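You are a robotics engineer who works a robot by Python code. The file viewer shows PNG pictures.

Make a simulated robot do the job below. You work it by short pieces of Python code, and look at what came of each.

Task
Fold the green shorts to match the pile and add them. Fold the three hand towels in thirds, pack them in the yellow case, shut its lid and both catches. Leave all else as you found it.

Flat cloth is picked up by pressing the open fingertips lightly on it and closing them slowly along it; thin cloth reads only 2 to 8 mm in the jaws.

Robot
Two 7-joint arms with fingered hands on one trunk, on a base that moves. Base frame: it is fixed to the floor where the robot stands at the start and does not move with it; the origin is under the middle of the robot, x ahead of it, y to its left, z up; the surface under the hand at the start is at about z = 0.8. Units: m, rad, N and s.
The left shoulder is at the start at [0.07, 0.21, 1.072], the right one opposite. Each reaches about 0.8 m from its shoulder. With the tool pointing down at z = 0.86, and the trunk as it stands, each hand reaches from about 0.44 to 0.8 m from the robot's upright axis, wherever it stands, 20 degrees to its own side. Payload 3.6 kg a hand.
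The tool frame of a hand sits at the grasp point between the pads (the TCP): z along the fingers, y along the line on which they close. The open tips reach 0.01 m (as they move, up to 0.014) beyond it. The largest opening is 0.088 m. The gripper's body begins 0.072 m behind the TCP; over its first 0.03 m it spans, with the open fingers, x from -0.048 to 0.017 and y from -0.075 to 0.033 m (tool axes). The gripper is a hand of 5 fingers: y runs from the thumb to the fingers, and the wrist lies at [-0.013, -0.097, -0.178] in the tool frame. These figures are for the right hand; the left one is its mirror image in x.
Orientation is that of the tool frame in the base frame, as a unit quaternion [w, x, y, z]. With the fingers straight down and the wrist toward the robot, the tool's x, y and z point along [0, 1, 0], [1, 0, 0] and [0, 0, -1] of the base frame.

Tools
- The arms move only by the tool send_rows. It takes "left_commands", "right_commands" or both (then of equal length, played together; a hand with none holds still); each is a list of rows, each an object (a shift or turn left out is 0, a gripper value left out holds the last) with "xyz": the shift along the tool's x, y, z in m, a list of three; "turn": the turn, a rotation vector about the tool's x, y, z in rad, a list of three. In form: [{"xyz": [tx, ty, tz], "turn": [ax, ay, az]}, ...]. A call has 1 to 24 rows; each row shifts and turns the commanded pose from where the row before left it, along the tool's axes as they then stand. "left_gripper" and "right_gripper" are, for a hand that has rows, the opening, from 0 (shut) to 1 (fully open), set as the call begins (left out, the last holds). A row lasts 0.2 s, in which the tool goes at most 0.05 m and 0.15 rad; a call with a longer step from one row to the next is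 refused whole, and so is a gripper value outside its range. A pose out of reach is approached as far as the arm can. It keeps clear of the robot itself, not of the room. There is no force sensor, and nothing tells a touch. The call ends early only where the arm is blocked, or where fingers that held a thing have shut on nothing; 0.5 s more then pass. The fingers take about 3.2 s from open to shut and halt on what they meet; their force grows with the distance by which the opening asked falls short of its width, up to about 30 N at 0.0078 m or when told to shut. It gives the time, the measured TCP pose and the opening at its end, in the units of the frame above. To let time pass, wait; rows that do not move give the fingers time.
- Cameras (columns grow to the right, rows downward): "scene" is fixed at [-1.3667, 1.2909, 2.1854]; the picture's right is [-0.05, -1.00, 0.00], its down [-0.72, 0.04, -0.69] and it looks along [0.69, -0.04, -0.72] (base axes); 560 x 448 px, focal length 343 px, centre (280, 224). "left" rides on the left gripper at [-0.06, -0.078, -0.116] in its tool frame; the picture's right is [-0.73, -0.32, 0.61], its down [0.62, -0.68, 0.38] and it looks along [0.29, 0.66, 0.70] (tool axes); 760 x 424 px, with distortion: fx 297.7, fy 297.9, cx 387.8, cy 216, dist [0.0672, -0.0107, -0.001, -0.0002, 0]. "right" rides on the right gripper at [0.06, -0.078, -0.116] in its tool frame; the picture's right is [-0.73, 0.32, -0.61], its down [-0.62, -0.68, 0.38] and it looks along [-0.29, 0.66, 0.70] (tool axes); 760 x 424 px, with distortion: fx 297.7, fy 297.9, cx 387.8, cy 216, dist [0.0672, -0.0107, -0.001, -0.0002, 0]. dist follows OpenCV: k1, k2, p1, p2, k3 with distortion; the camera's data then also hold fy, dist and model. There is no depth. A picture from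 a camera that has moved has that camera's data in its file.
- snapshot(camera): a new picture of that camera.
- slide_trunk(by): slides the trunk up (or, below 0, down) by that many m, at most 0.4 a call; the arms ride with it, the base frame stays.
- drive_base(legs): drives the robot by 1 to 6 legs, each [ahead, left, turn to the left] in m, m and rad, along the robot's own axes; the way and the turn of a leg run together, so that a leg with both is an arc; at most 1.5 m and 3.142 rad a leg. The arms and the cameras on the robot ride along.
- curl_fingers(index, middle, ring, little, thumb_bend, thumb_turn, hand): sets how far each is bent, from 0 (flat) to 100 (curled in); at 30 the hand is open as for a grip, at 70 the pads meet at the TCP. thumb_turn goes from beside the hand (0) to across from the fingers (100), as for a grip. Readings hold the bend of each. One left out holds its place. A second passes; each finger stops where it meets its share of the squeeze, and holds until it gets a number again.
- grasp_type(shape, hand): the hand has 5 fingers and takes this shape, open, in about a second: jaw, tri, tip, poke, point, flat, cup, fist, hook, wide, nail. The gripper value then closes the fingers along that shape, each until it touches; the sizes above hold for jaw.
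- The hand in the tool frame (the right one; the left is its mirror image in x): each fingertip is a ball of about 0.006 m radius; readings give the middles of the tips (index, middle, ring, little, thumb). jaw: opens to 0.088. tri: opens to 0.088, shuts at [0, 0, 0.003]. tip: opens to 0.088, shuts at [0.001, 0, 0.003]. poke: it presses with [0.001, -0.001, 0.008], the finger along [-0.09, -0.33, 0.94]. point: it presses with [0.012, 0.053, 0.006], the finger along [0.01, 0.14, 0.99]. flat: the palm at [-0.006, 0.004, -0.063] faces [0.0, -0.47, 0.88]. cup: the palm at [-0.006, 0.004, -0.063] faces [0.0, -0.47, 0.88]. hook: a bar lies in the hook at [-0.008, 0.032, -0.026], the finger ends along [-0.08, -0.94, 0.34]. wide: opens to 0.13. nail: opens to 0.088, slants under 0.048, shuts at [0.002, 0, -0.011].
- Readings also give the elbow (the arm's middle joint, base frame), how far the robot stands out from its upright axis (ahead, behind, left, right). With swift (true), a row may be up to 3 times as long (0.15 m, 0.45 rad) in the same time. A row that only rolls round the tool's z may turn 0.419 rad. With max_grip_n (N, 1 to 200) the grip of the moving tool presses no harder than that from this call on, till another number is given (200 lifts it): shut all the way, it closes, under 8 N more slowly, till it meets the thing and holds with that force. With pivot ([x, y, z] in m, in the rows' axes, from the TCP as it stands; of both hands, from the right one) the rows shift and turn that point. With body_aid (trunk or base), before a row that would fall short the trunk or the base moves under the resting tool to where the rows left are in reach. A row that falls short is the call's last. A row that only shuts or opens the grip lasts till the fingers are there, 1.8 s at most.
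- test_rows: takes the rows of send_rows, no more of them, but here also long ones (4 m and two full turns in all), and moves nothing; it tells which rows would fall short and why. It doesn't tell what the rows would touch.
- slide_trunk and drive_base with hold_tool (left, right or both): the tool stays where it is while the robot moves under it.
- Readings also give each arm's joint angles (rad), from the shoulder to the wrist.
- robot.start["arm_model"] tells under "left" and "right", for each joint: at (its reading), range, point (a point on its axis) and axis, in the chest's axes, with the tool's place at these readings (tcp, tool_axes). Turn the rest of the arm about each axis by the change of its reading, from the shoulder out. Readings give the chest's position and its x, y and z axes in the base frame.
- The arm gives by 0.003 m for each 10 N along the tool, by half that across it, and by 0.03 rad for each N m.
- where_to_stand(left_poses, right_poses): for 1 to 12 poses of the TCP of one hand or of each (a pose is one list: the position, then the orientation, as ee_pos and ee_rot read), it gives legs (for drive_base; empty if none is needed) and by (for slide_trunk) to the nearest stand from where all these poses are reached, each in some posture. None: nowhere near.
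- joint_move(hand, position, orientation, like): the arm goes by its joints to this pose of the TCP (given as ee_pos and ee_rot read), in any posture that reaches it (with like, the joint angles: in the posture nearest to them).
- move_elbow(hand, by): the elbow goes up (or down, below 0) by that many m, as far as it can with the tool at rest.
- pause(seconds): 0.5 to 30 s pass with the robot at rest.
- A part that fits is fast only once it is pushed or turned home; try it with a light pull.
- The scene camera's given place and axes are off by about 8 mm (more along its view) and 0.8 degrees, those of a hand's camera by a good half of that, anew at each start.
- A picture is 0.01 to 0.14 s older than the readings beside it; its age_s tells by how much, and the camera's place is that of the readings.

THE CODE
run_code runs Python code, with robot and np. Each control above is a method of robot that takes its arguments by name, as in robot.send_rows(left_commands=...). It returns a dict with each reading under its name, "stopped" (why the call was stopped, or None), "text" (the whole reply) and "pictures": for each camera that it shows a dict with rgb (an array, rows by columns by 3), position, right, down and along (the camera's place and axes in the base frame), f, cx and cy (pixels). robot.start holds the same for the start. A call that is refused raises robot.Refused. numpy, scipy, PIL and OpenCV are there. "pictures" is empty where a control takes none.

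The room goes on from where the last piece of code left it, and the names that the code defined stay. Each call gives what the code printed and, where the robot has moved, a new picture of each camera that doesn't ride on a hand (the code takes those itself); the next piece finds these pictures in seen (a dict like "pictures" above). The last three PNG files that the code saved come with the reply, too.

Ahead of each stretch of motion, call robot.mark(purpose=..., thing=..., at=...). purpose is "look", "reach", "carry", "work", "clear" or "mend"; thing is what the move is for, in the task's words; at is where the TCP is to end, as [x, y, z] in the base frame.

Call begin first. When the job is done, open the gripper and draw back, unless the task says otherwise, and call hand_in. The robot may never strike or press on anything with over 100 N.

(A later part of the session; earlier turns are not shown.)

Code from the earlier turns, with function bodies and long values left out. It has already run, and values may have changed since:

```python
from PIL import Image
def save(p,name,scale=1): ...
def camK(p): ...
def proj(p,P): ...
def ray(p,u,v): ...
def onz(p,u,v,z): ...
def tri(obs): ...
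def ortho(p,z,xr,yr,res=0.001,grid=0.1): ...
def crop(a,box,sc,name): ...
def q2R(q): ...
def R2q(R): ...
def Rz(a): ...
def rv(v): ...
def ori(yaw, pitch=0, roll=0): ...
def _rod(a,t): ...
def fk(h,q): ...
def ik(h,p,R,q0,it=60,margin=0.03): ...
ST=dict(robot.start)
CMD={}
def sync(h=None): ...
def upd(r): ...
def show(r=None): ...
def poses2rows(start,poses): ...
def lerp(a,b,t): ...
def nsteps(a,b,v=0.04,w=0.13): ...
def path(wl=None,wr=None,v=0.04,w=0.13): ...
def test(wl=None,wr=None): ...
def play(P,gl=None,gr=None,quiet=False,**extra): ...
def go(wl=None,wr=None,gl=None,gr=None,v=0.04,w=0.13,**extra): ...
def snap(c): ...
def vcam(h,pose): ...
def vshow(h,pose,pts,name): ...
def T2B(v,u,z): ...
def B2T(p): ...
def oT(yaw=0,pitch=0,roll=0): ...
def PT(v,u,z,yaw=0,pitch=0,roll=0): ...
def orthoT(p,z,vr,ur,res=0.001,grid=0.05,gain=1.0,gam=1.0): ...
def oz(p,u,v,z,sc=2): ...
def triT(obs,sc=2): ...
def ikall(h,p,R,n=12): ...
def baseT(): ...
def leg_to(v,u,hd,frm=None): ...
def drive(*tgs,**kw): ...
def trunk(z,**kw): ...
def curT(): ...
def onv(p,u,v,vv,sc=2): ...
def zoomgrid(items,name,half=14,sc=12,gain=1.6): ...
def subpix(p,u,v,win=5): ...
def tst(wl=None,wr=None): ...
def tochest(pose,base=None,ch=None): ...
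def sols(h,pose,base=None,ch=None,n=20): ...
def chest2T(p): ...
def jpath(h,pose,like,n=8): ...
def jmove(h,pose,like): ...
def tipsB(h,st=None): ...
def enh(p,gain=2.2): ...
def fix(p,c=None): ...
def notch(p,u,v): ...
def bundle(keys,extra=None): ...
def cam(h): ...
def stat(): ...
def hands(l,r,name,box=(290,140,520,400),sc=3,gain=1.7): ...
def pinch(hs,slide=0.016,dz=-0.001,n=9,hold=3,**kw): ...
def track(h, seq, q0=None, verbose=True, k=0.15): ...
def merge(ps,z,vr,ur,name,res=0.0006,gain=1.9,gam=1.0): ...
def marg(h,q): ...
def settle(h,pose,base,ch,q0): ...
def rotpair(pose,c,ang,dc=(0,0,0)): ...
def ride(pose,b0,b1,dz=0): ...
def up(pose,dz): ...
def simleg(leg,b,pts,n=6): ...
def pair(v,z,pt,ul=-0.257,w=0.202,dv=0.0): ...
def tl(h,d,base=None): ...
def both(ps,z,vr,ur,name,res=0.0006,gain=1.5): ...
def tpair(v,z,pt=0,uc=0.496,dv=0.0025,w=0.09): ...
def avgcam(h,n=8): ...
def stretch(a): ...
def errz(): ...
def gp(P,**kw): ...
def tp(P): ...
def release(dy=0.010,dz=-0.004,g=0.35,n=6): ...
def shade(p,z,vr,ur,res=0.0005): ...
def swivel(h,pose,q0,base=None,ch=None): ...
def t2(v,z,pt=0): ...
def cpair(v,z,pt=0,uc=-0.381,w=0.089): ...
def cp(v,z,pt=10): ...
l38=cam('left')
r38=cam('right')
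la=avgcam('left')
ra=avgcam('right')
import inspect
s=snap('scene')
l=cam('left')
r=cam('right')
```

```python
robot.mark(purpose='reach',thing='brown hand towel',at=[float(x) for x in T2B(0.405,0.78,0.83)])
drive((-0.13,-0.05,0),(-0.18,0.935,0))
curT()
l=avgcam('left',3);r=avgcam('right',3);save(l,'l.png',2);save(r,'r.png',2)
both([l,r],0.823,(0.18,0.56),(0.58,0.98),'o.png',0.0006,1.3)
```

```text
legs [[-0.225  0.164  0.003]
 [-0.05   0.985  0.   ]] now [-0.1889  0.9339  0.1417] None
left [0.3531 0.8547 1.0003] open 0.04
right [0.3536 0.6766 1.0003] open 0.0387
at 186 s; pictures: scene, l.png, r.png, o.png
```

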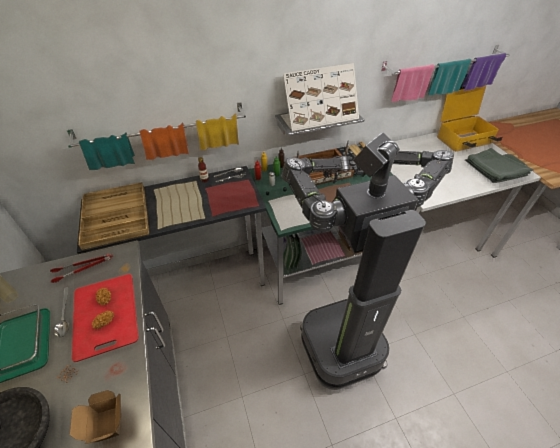

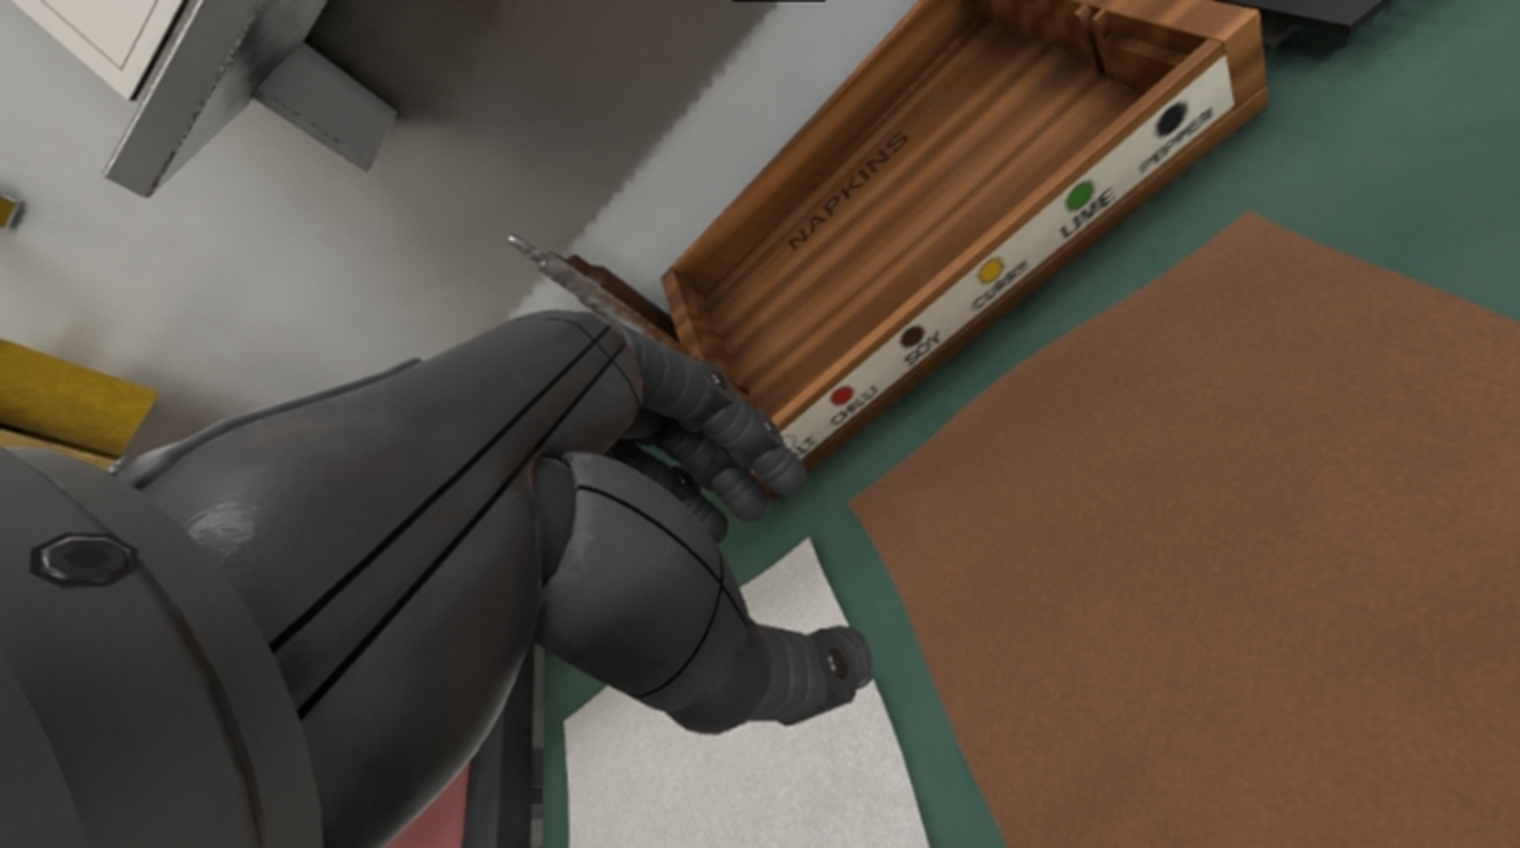

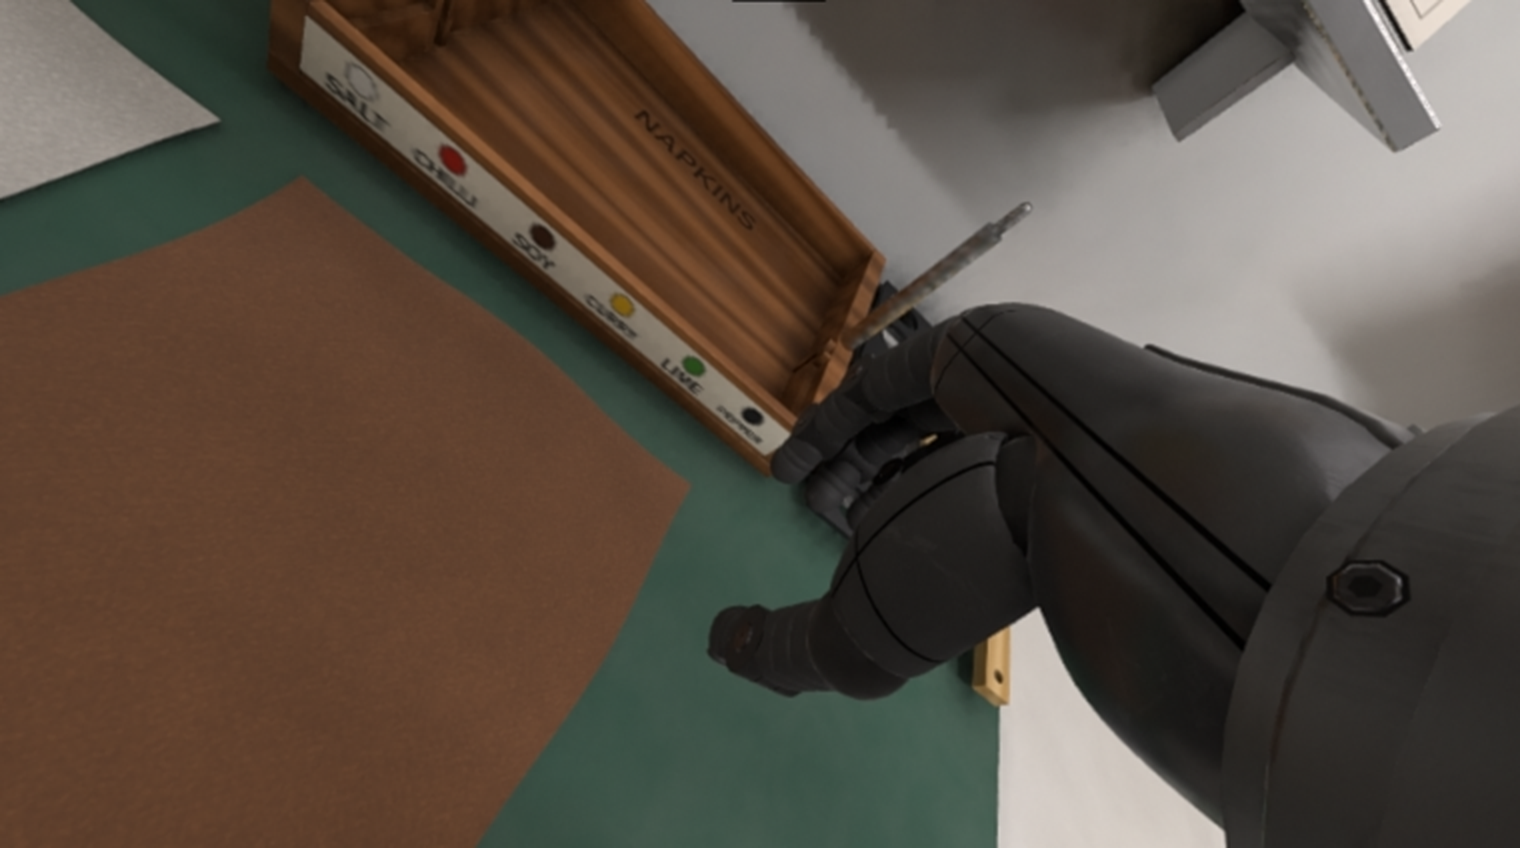

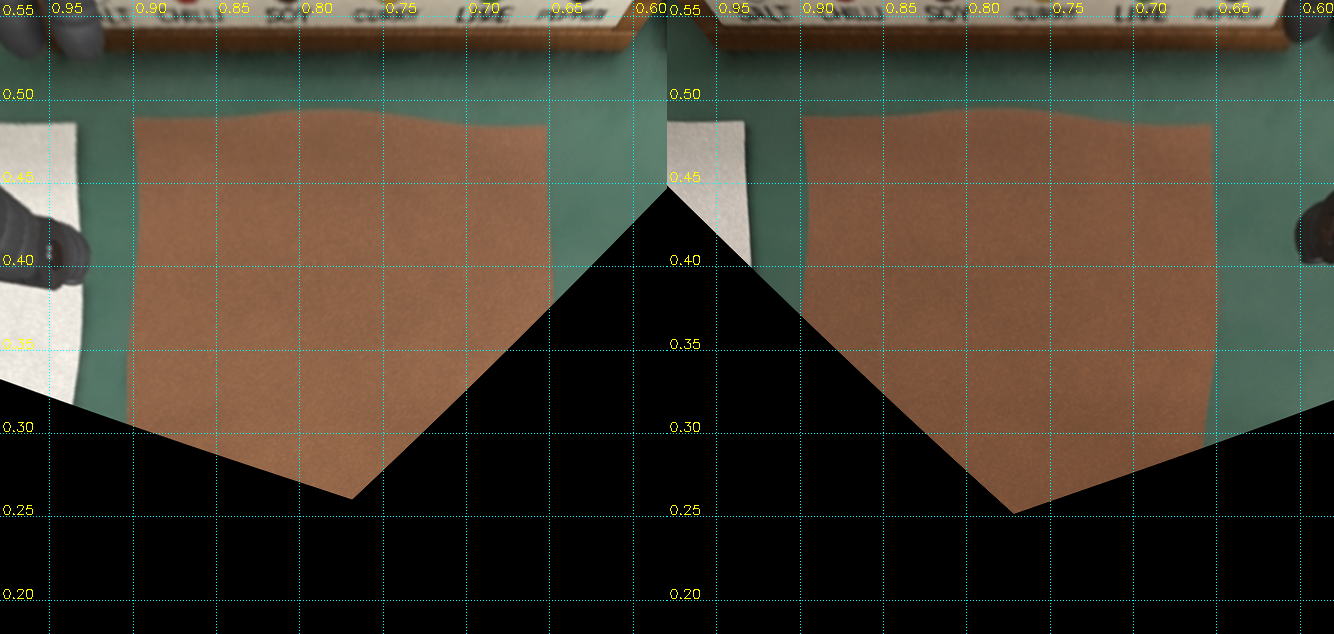

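```python
Image.fromarray(orthoT(s,0.823,(0.15,0.6),(0.55,1.3),0.001,gain=1.2)).save('o.png')
bp=lambda v,z,pt=0:tpair(v,z,pt,uc=0.775,dv=0.002,w=0.089)
P=[bp(0.40,0.90),bp(0.408,0.85),bp(0.408,0.828)]
print(tp(P))
for h,i in(('left',0),('right',1)):
    track(h,[(p[i],None,None) for p in P+[bp(0.39,0.95,3),bp(0.37,1.07,8)]])
print(ST['left_joint angles'],ST['right_joint angles'],ST['chest position'])
```

```text
every row is in reach
   left [ 1.45  0.02 -1.96  1.23  0.87 -1.04  1.57] err 0.000 elbow [ 0.37  0.19 -0.05]
   left [ 1.33 -0.03 -1.97  1.06  0.81 -0.96  1.53] err 0.000 elbow [ 0.36  0.17 -0.08]
   left [ 1.27 -0.06 -1.96  0.98  0.77 -0.93  1.52] err 0.000 elbow [ 0.36  0.16 -0.1 ]
   left [ 1.51  0.09 -1.87  1.41  0.81 -1.18  1.6 ] err 0.000 elbow [ 0.37  0.21 -0.03]
   left [ 1.84  0.12 -1.9   1.64  1.   -1.25  1.7 ] err 0.000 elbow [0.37 0.22 0.07]
   right [ 1.33  0.9  -1.76  1.65  0.76 -0.84  1.14] err 0.000 elbow [ 0.27 -0.43 -0.06]
   right [ 1.23  0.82 -1.75  1.51  0.68 -0.75  1.17] err 0.000 elbow [ 0.28 -0.42 -0.08]
   right [ 1.18  0.79 -1.75  1.45  0.65 -0.71  1.18] err 0.000 elbow [ 0.28 -0.41 -0.09]
   right [ 1.36  0.98 -1.66  1.81  0.74 -0.94  1.14] err 0.000 elbow [ 0.26 -0.45 -0.04]
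   right [ 1.57  1.11 -1.59  2.03  0.88 -1.12  1.1 ] err 0.000 elbow [ 0.23 -0.47 -0.  ]
[1.602, 0.11, -1.817, 1.607, 0.869, -1.332, 1.672] [1.511, 1.121, -1.719, 2.012, 0.819, -1.019, 1.14] [-0.4246, 0.8469, 1.2408]
at 186 s; pictures: scene, o.png
```

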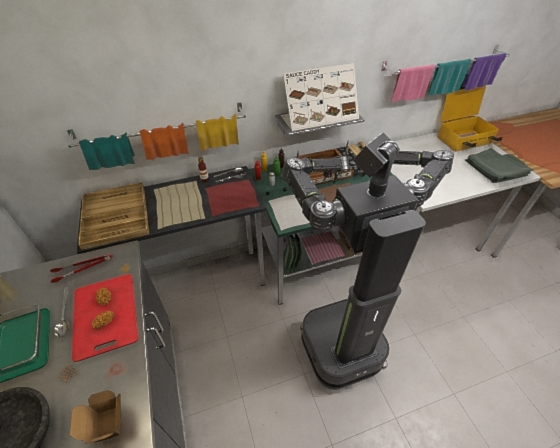

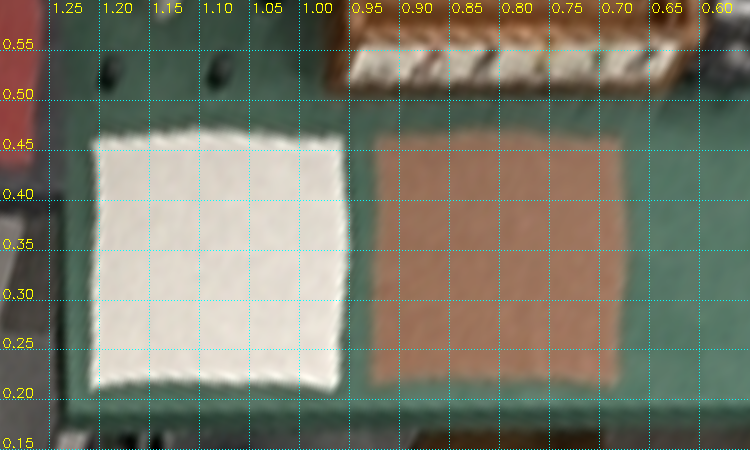

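```python
robot.mark(purpose='reach',thing='brown hand towel',at=[float(x) for x in T2B(0.408,0.775,0.828)])
gp([bp(0.40,0.90),bp(0.408,0.85),bp(0.408,0.8285)],gl=0.6,gr=0.6,v=[0.04,0.03,0.012])
stat();print(ST['chest position'])
l=cam('left');r=cam('right');save(l,'l.png',2);save(r,'r.png',2)
```

```text
left [0.41   0.8646 0.8298] err [-0.      0.0006  0.0013] rot [-0.001 -0.002 -0.002] op 0.0518 tips [[-0.0045, 0.0318, 0.0034], [0.0084, 0.0316, 0.003], [0.0001, -0.0334, 0.0027]]
right [0.4057 0.6875 0.8299] err [-0.0003  0.0015  0.0014] rot [-0.003 -0.    -0.003] op 0.0518 tips [[0.0054, 0.0324, 0.0034], [-0.0086, 0.0323, 0.0033], [-0.0001, -0.0328, 0.0022]]
[-0.4256, 0.848, 1.241]
at 188 s; pictures: scene, l.png, r.png
```

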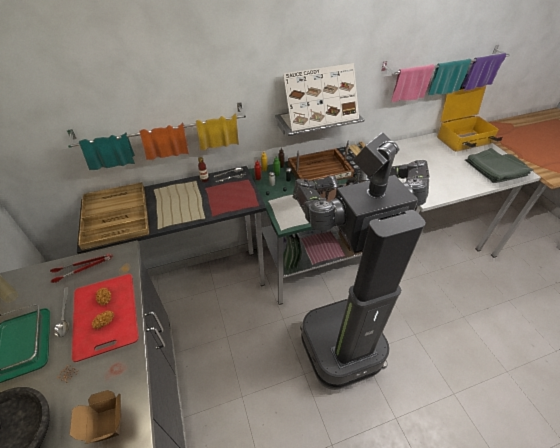

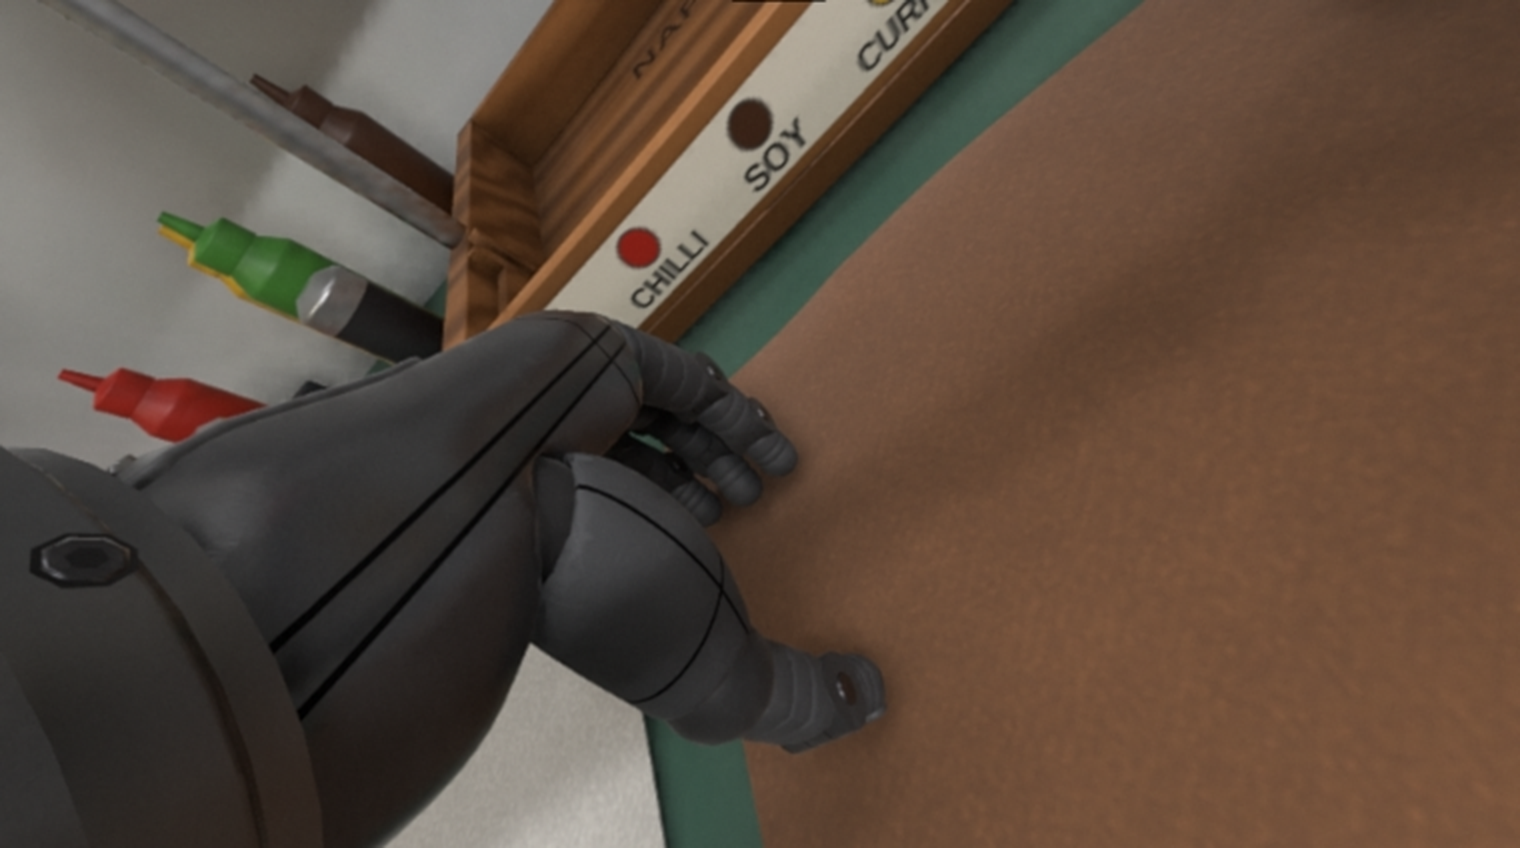

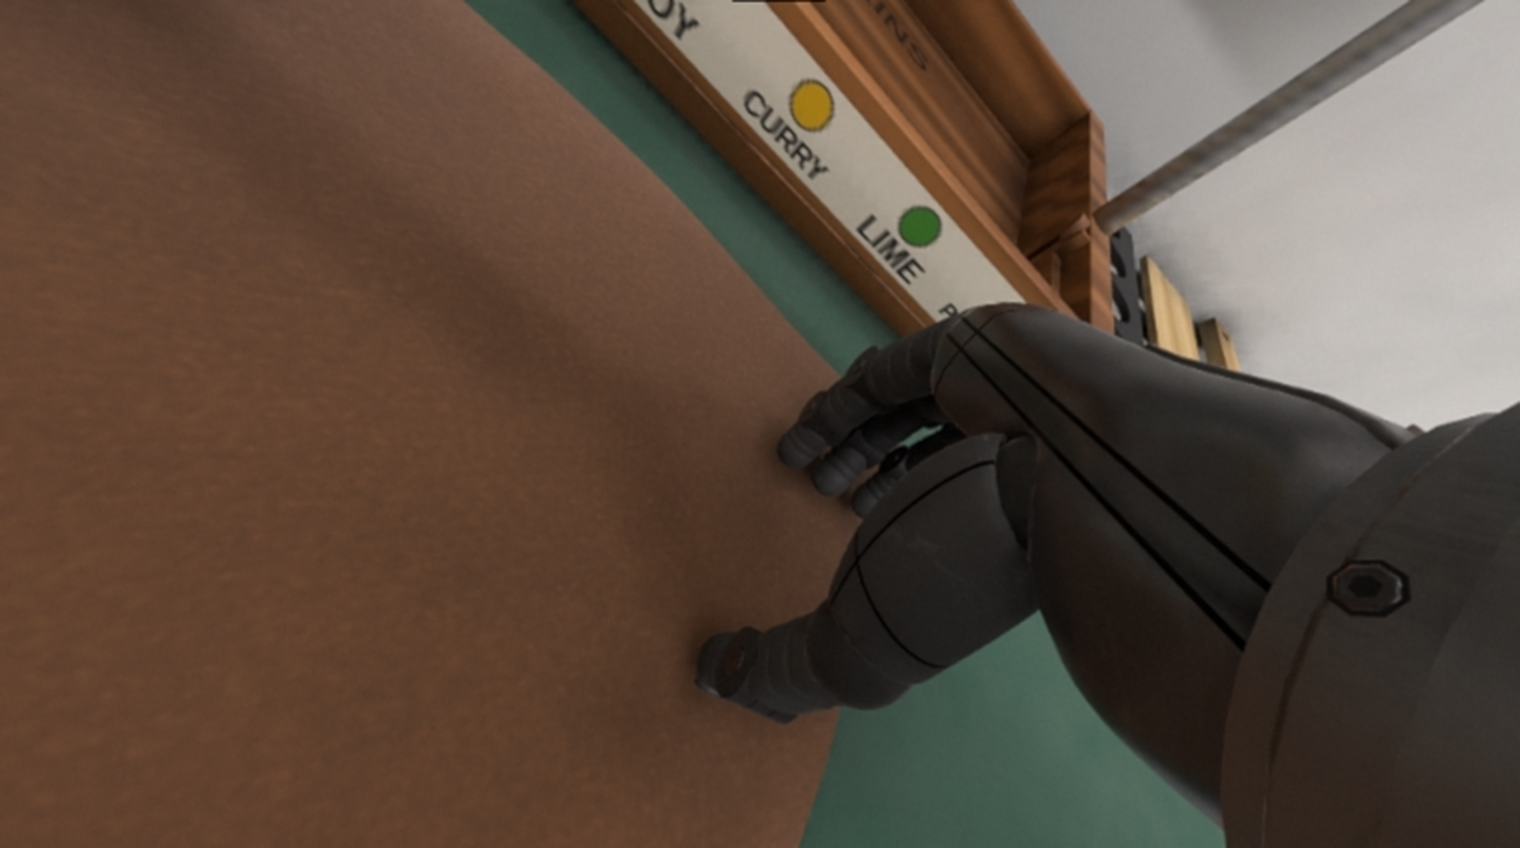

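```python
robot.mark(purpose='work',thing='brown hand towel',at=[float(x) for x in T2B(0.408,0.775,0.828)])
pinch(['left','right'],slide=0.0,dz=-0.0005,n=10,hold=4,max_grip_n=8)
stat()
l=avgcam('left',3);r=avgcam('right',3);save(l,'l.png',2);save(r,'r.png',2)
both([l,r],0.823,(0.30,0.56),(0.60,0.95),'o.png',0.0005,1.3)
```

```text
left [0.4101 0.8646 0.8295] err [0.0001 0.0006 0.0015] rot [-0.003 -0.    -0.003] op 0.0029 tips [[-0.0029, -0.0003, 0.0029], [0.0086, 0.017, 0.0026], [0.0029, -0.0032, 0.001]]
right [0.4059 0.6868 0.8299] err [-0.0001  0.0008  0.0019] rot [-0.004 -0.002 -0.003] op 0.0077 tips [[0.0047, 0.0124, 0.0024], [-0.0084, 0.0007, 0.0029], [0.0022, -0.0018, 0.0002]]
at 193 s; pictures: scene, l.png, r.png, o.png
```

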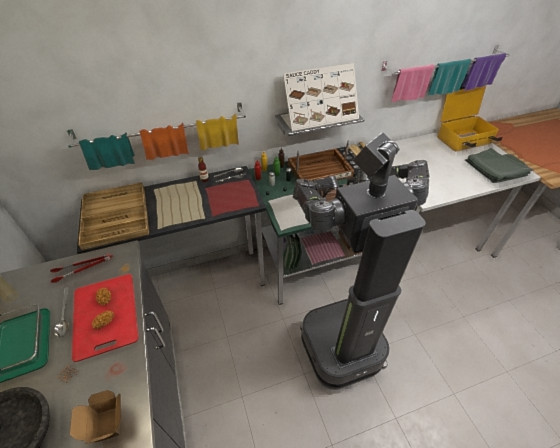

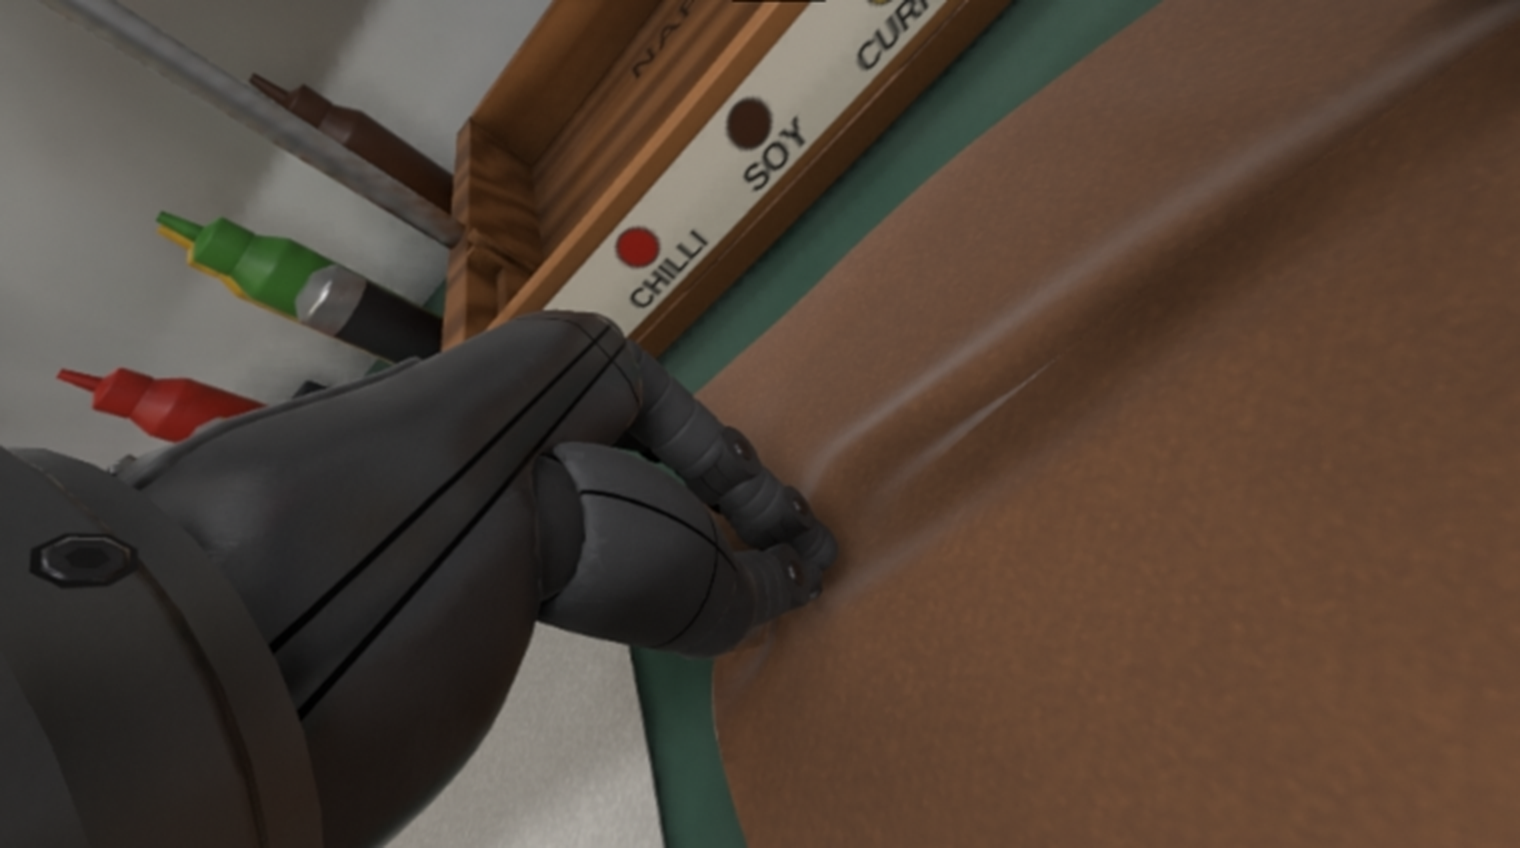

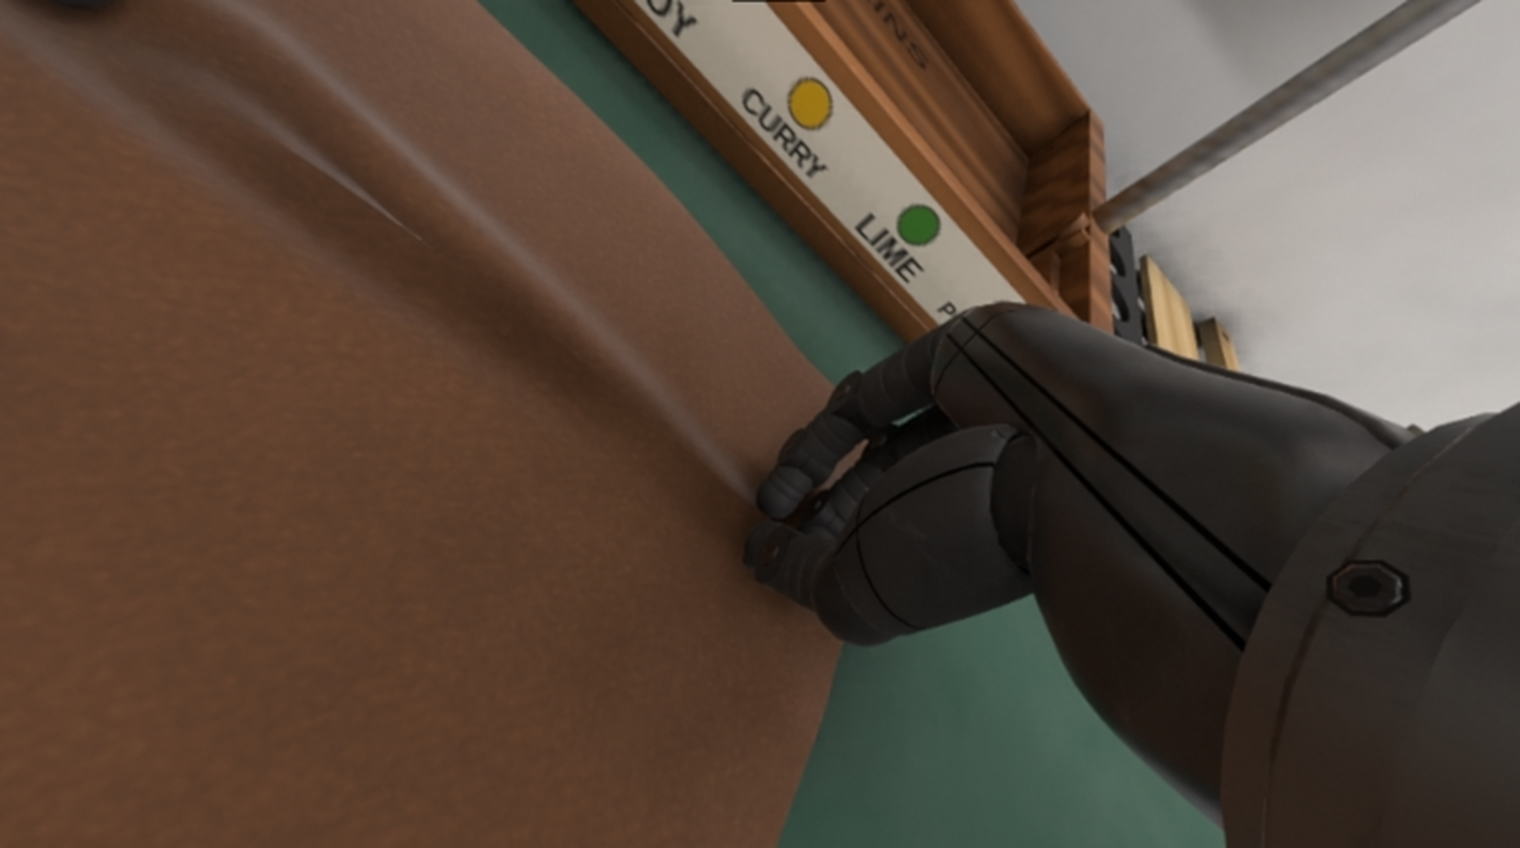

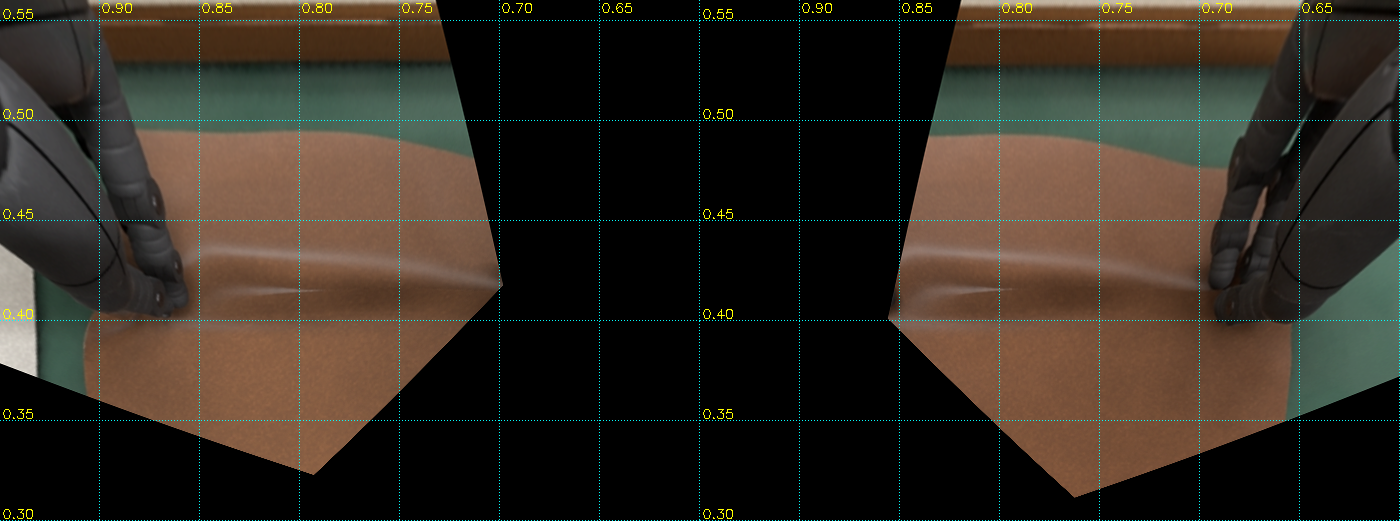

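```python
robot.mark(purpose='carry',thing='brown hand towel',at=[float(x) for x in T2B(0.37,0.775,1.09)])
gp([bp(0.406,0.845),bp(0.398,0.885)],v=[0.008,0.015])
stat()
l=avgcam('left',3);r=avgcam('right',3);save(l,'l.png',2);save(r,'r.png',2)
```

```text
t 195.0 stopped stopped in row 6 (left hand): the held thing left the tool; the commanded pose is now the measured one base [-0.4316, 0.8494, 0.273] chest [-0.425, 0.8481, 1.2411]
  left [0.1536 0.9404 0.8861] err [-0.001   0.0009  0.0011] rot 0.004 open 0.0 q [1.297, 0.051, -1.766, 1.222, 0.698, -1.136, 1.475] elb [-0.131, 1.137, 1.153]
  right [0.1978 0.7676 0.8854] err [-0.0005  0.0007  0.0004] rot 0.003 open 0.007 q [1.314, 0.895, -1.778, 1.644, 0.714, -0.81, 1.178] elb [-0.047, 0.507, 1.181]
time: 195.0
left_ee_pos: [0.1536, 0.9404, 0.8861]
left_ee_rot: [0.001, 0.604, 0.797, 0.0]
left_opening: 0.0
left_shape: jaw
left_bend: [69.0, 69.0, 71.0, 71.0, 70.0, 100.0]
left_fingertips: [[-0.0063, 0.0034, 0.0041], [0.0091, 0.0068, 0.0028], [0.0225, 0.0029, 0.001], [0.0362, 0.0042, -0.0106], [0.0023, -0.0039, 0.0038]]
left_joint angles: [1.297, 0.051, -1.766, 1.222, 0.698, -1.136, 1.475]
left_elbow: [-0.131, 1.137, 1.153]
right_ee_pos: [0.1978, 0.7676, 0.8854]
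right_ee_rot: [0.001, 0.605, 0.797, 0.001]
right_opening: 0.007
right_shape: jaw
right_bend: [68.0, 72.0, 71.0, 71.0, 67.0, 100.0]
right_fingertips: [[0.0052, 0.0113, 0.0021], [-0.0097, -0.0001, 0.0031], [-0.0232, 0.0032, 0.0006], [-0.0359, 0.0048, -0.01], [0.0023, -0.0016, -0.0009]]
right_joint angles: [1.314, 0.895, -1.778, 1.644, 0.714, -0.81, 1.178]
right_elbow: [-0.047, 0.507, 1.181]
left joints allow a turn about the tool's z of: [0.873, -0.873]
right joints allow a turn about the tool's z of: [1.92, -0.349]
trunk travel left (down, up): [-0.777, 0.163]
robot x, y, heading: [-0.4316, 0.8494, 0.273]
stands out: [0.63, 0.27, 0.27, 0.5]
chest position: [-0.425, 0.8481, 1.2411]
chest axes: [[0.9627, 0.2704, -0.0031], [-0.2704, 0.9627, 0.0011], [0.0033, -0.0002, 1.0]]
stopped in row 6 (left hand): the held thing left the tool; the commanded pose is now the measured one
left [0.3993 0.8652 0.8861] err [0. 0. 0.] rot [0. 0. 0.] op 0.0 tips [[-0.0063, 0.0034, 0.0041], [0.0091, 0.0068, 0.0028], [0.0023, -0.0039, 0.0038]]
right [0.3957 0.6868 0.8854] err [0. 0. 0.] rot [0. 0. 0.] op 0.007 tips [[0.0052, 0.0113, 0.0021], [-0.0097, -0.0001, 0.0031], [0.0023, -0.0016, -0.0009]]
at 196 s; pictures: scene, l.png, r.png
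```

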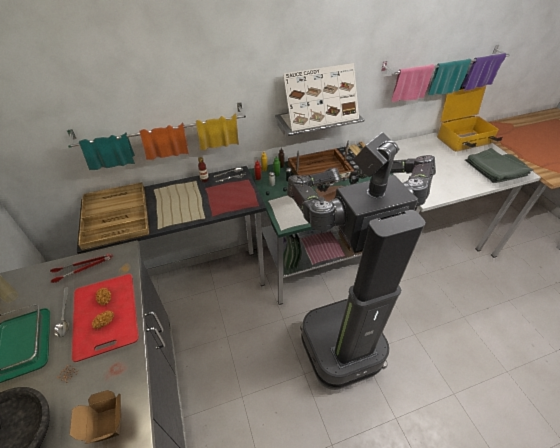

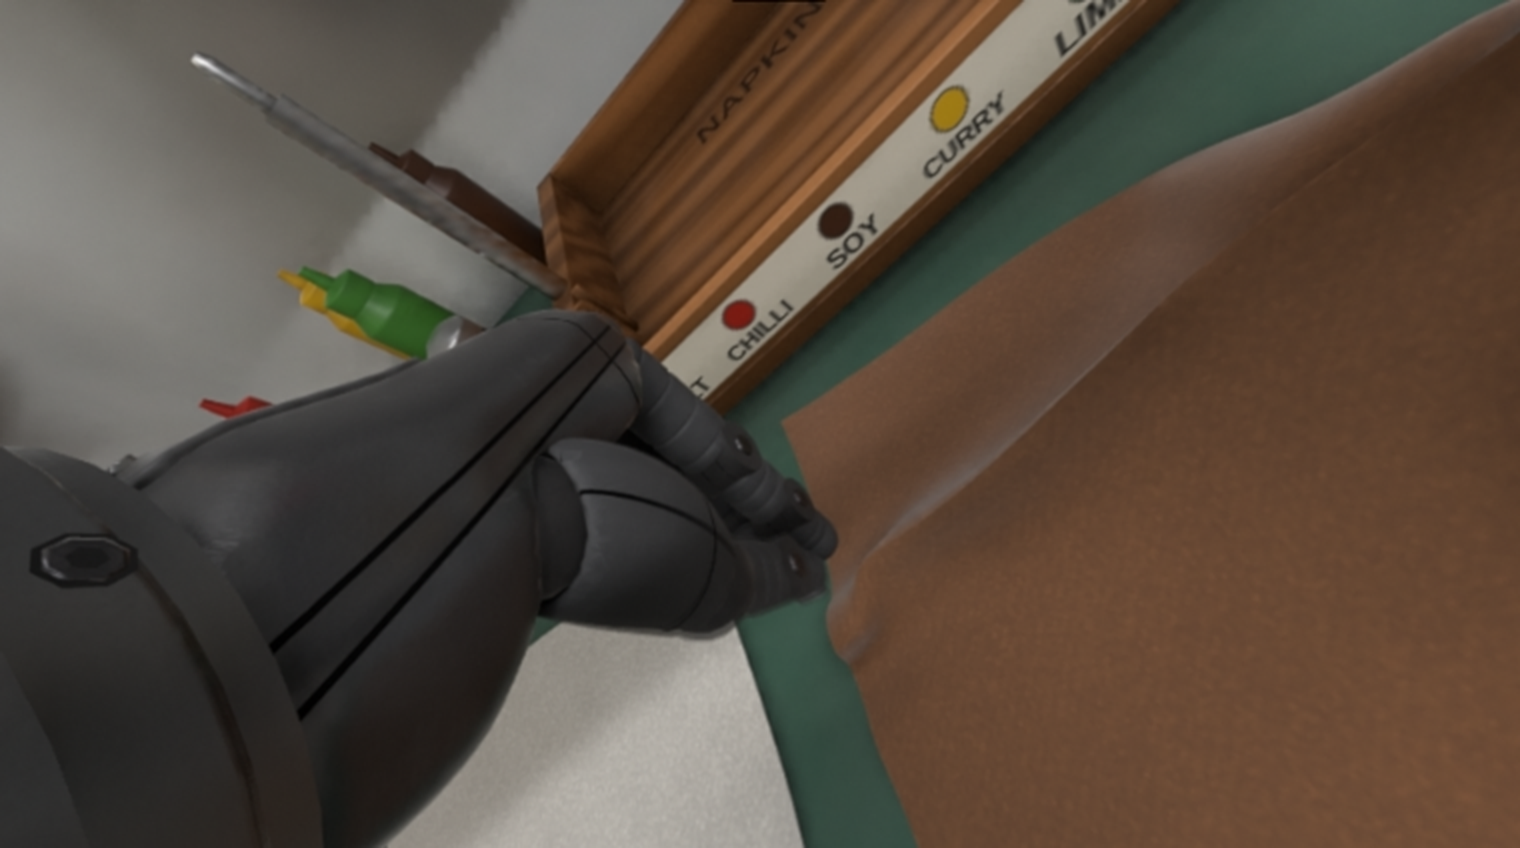

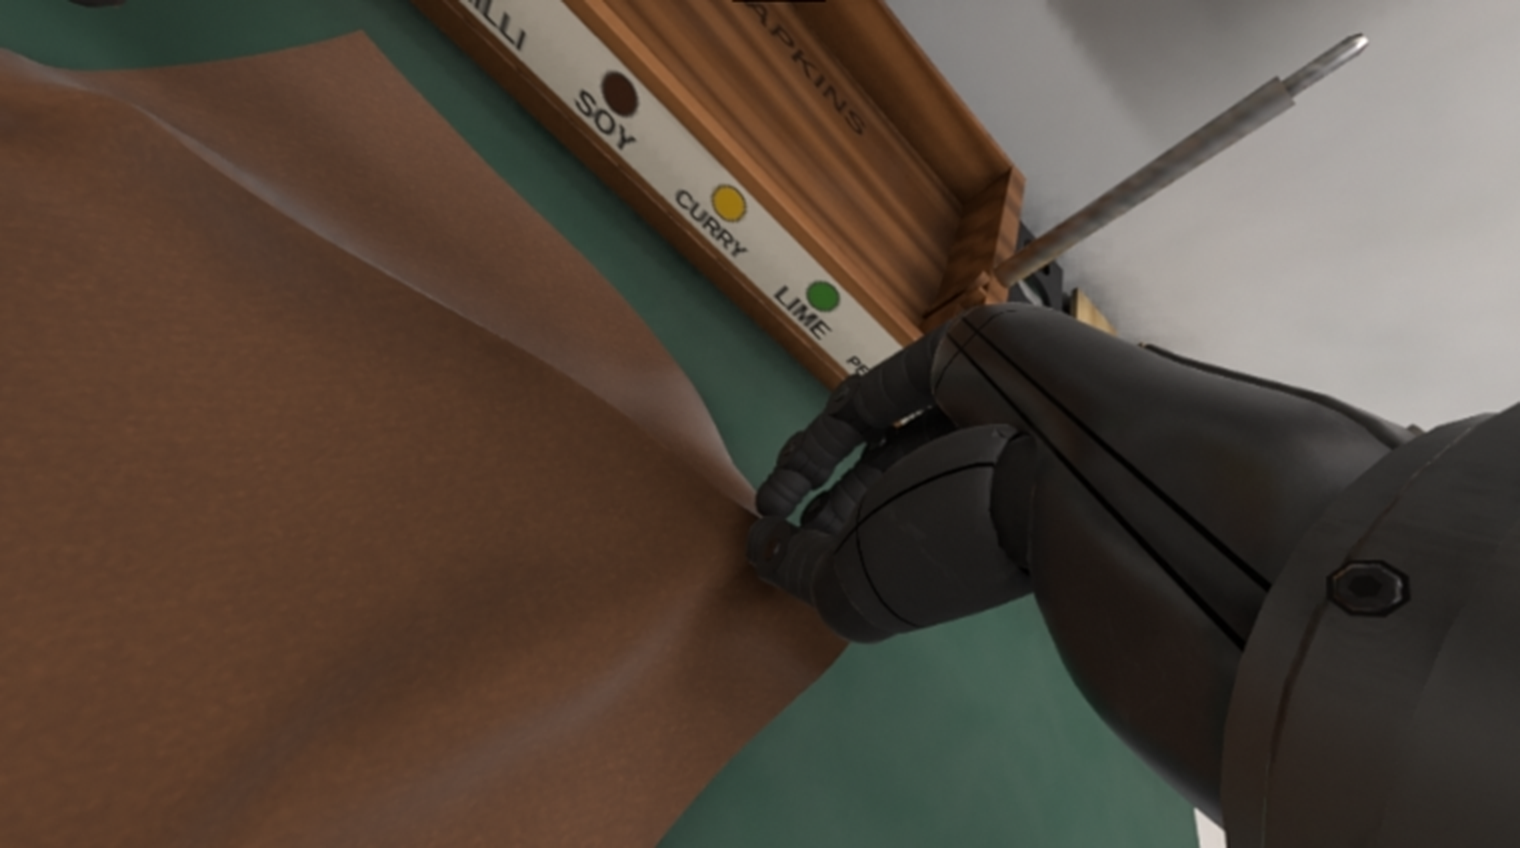

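```python
both([l,r],0.823,(0.26,0.56),(0.60,0.95),'o.png',0.0005,1.4)
both([l,r],0.835,(0.26,0.56),(0.60,0.95),'o2.png',0.0005,1.4)
print(triT([(l,783,421),(r,362,31)]))
for px in[(850,665),(828,610),(870,555),(950,490),(1050,405),(1150,310),(1270,215)]:
    print(px,oz(l,*px,0.823),oz(l,*px,0.835),oz(l,*px,0.845))
for px in[(50,70),(140,108),(230,178),(350,250),(500,335),(620,405),(750,508)]:
    print(px,oz(r,*px,0.835),oz(r,*px,0.845),oz(r,*px,0.86))
```

```text
(array([0.5073, 0.8812, 0.8153]), [0.0004, 0.0004])
(850, 665) [0.3938 0.894  0.823 ] [0.3891 0.8881 0.835 ] [0.3853 0.8832 0.845 ]
(828, 610) [0.414  0.8936 0.823 ] [0.408  0.8878 0.835 ] [0.403  0.8829 0.845 ]
(870, 555) [0.4217 0.8702 0.823 ] [0.4152 0.8659 0.835 ] [0.4098 0.8623 0.845 ]
(950, 490) [0.4241 0.8342 0.823 ] [0.4174 0.8323 0.835 ] [0.4119 0.8307 0.845 ]
(1050, 405) [0.428  0.7932 0.823 ] [0.4211 0.794  0.835 ] [0.4154 0.7946 0.845 ]
(1150, 310) [0.4345 0.7548 0.823 ] [0.4272 0.7581 0.835 ] [0.4211 0.7608 0.845 ]
(1270, 215) [0.4366 0.7181 0.823 ] [0.4292 0.7238 0.835 ] [0.4229 0.7286 0.845 ]
(50, 70) [0.411  0.8774 0.835 ] [0.4052 0.8697 0.845 ] [0.3965 0.8581 0.86  ]
(140, 108) [0.417  0.8647 0.835 ] [0.4108 0.8578 0.845 ] [0.4016 0.8474 0.86  ]
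(230, 178) [0.4161 0.8438 0.835 ] [0.41   0.8381 0.845 ] [0.4009 0.8296 0.86  ]
(350, 250) [0.4202 0.8167 0.835 ] [0.4139 0.8126 0.845 ] [0.4043 0.8065 0.86  ]
(500, 335) [0.4279 0.7764 0.835 ] [0.4211 0.7747 0.845 ] [0.4109 0.7722 0.86  ]
(620, 405) [0.435  0.7359 0.835 ] [0.4278 0.7366 0.845 ] [0.417  0.7377 0.86  ]
(750, 508) [0.435  0.6772 0.835 ] [0.4278 0.6814 0.845 ] [0.4169 0.6878 0.86  ]
at 196 s; pictures: o.png, o2.png
```

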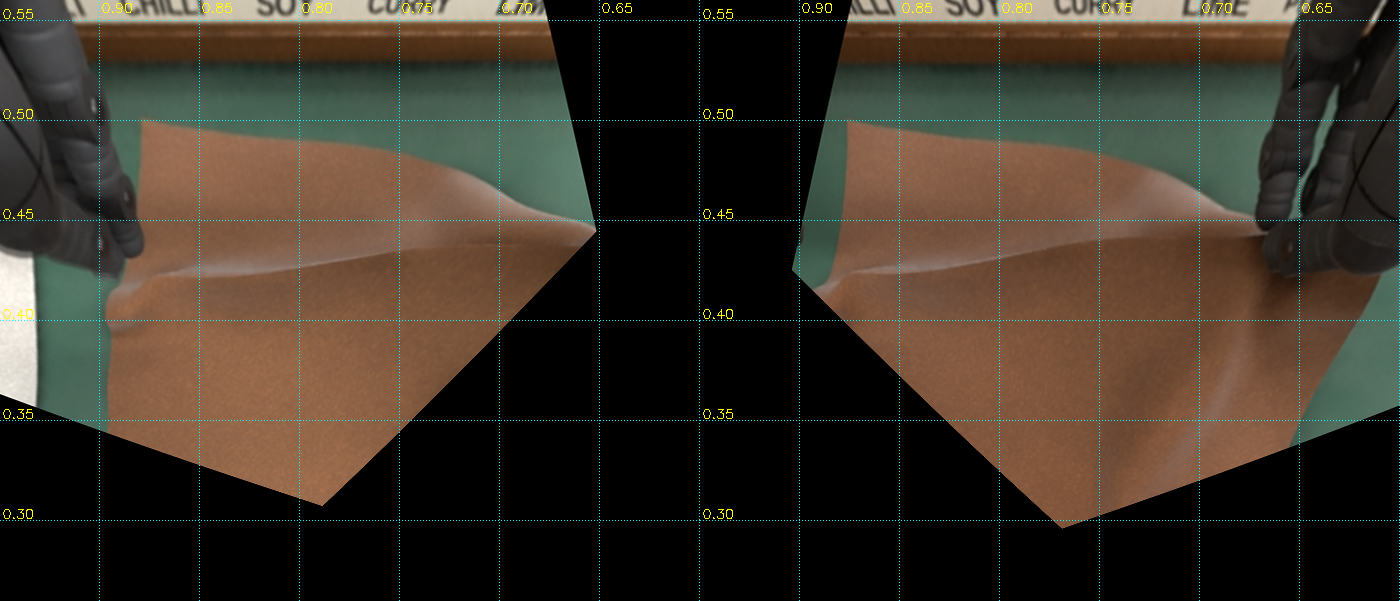

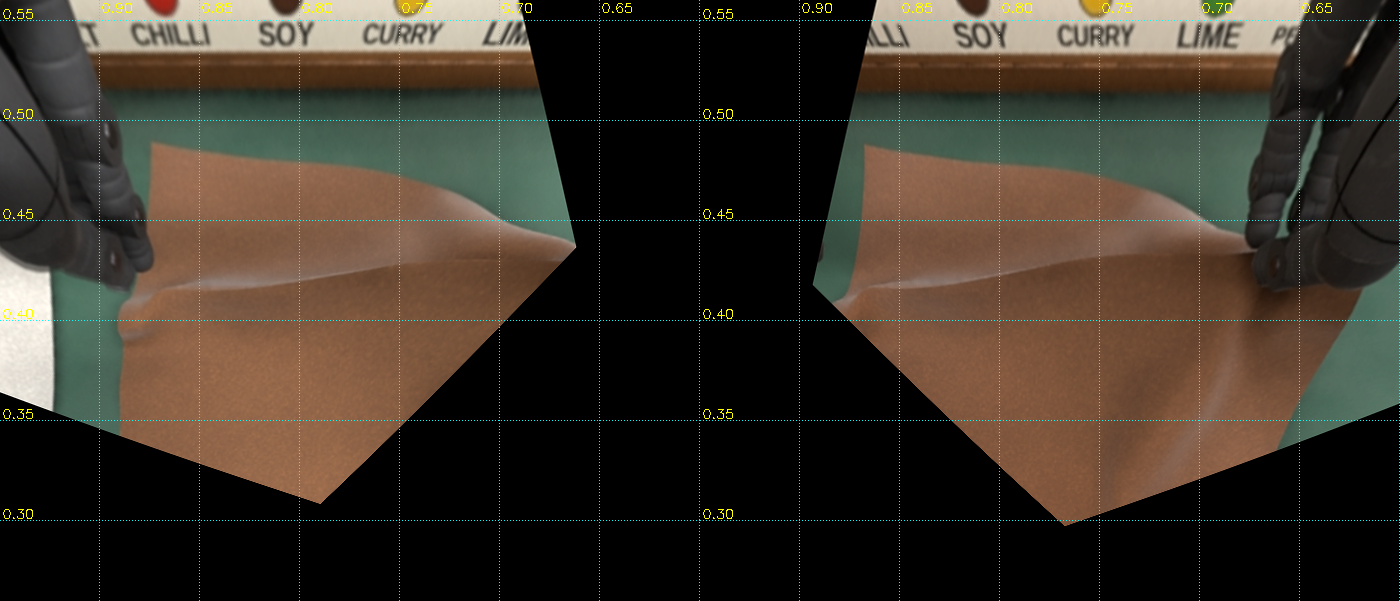

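```python
robot.mark(purpose='mend',thing='brown hand towel',at=[float(x) for x in T2B(0.415,0.853,0.828)])
CMD['left']=(CMD['left'][0],oT());CMD['right']=(CMD['right'][0],CMD['right'][1])
sync('left')
go([PT(0.412,0.856,0.865),PT(0.415,0.853,0.845),PT(0.415,0.853,0.8285)],None,gl=0.55,v=[0.006,0.007,0.006],quiet=True)
stat()
l=cam('left');save(l,'l0.png',2)
```

```text
left [0.4152 0.8532 0.8301] err [0.0002 0.0002 0.0016] rot [ 0.     0.    -0.002] op 0.047 tips [[-0.0049, 0.0302, 0.0025], [0.0089, 0.0303, 0.0028], [0.0003, -0.031, 0.003]]
right [0.3959 0.6866 0.8854] err [ 0.0001 -0.0002  0.    ] rot [0. 0. 0.] op 0.007 tips [[0.0052, 0.0113, 0.0021], [-0.0097, -0.0001, 0.0031], [0.0023, -0.0016, -0.0009]]
at 199 s; pictures: scene, l0.png
```

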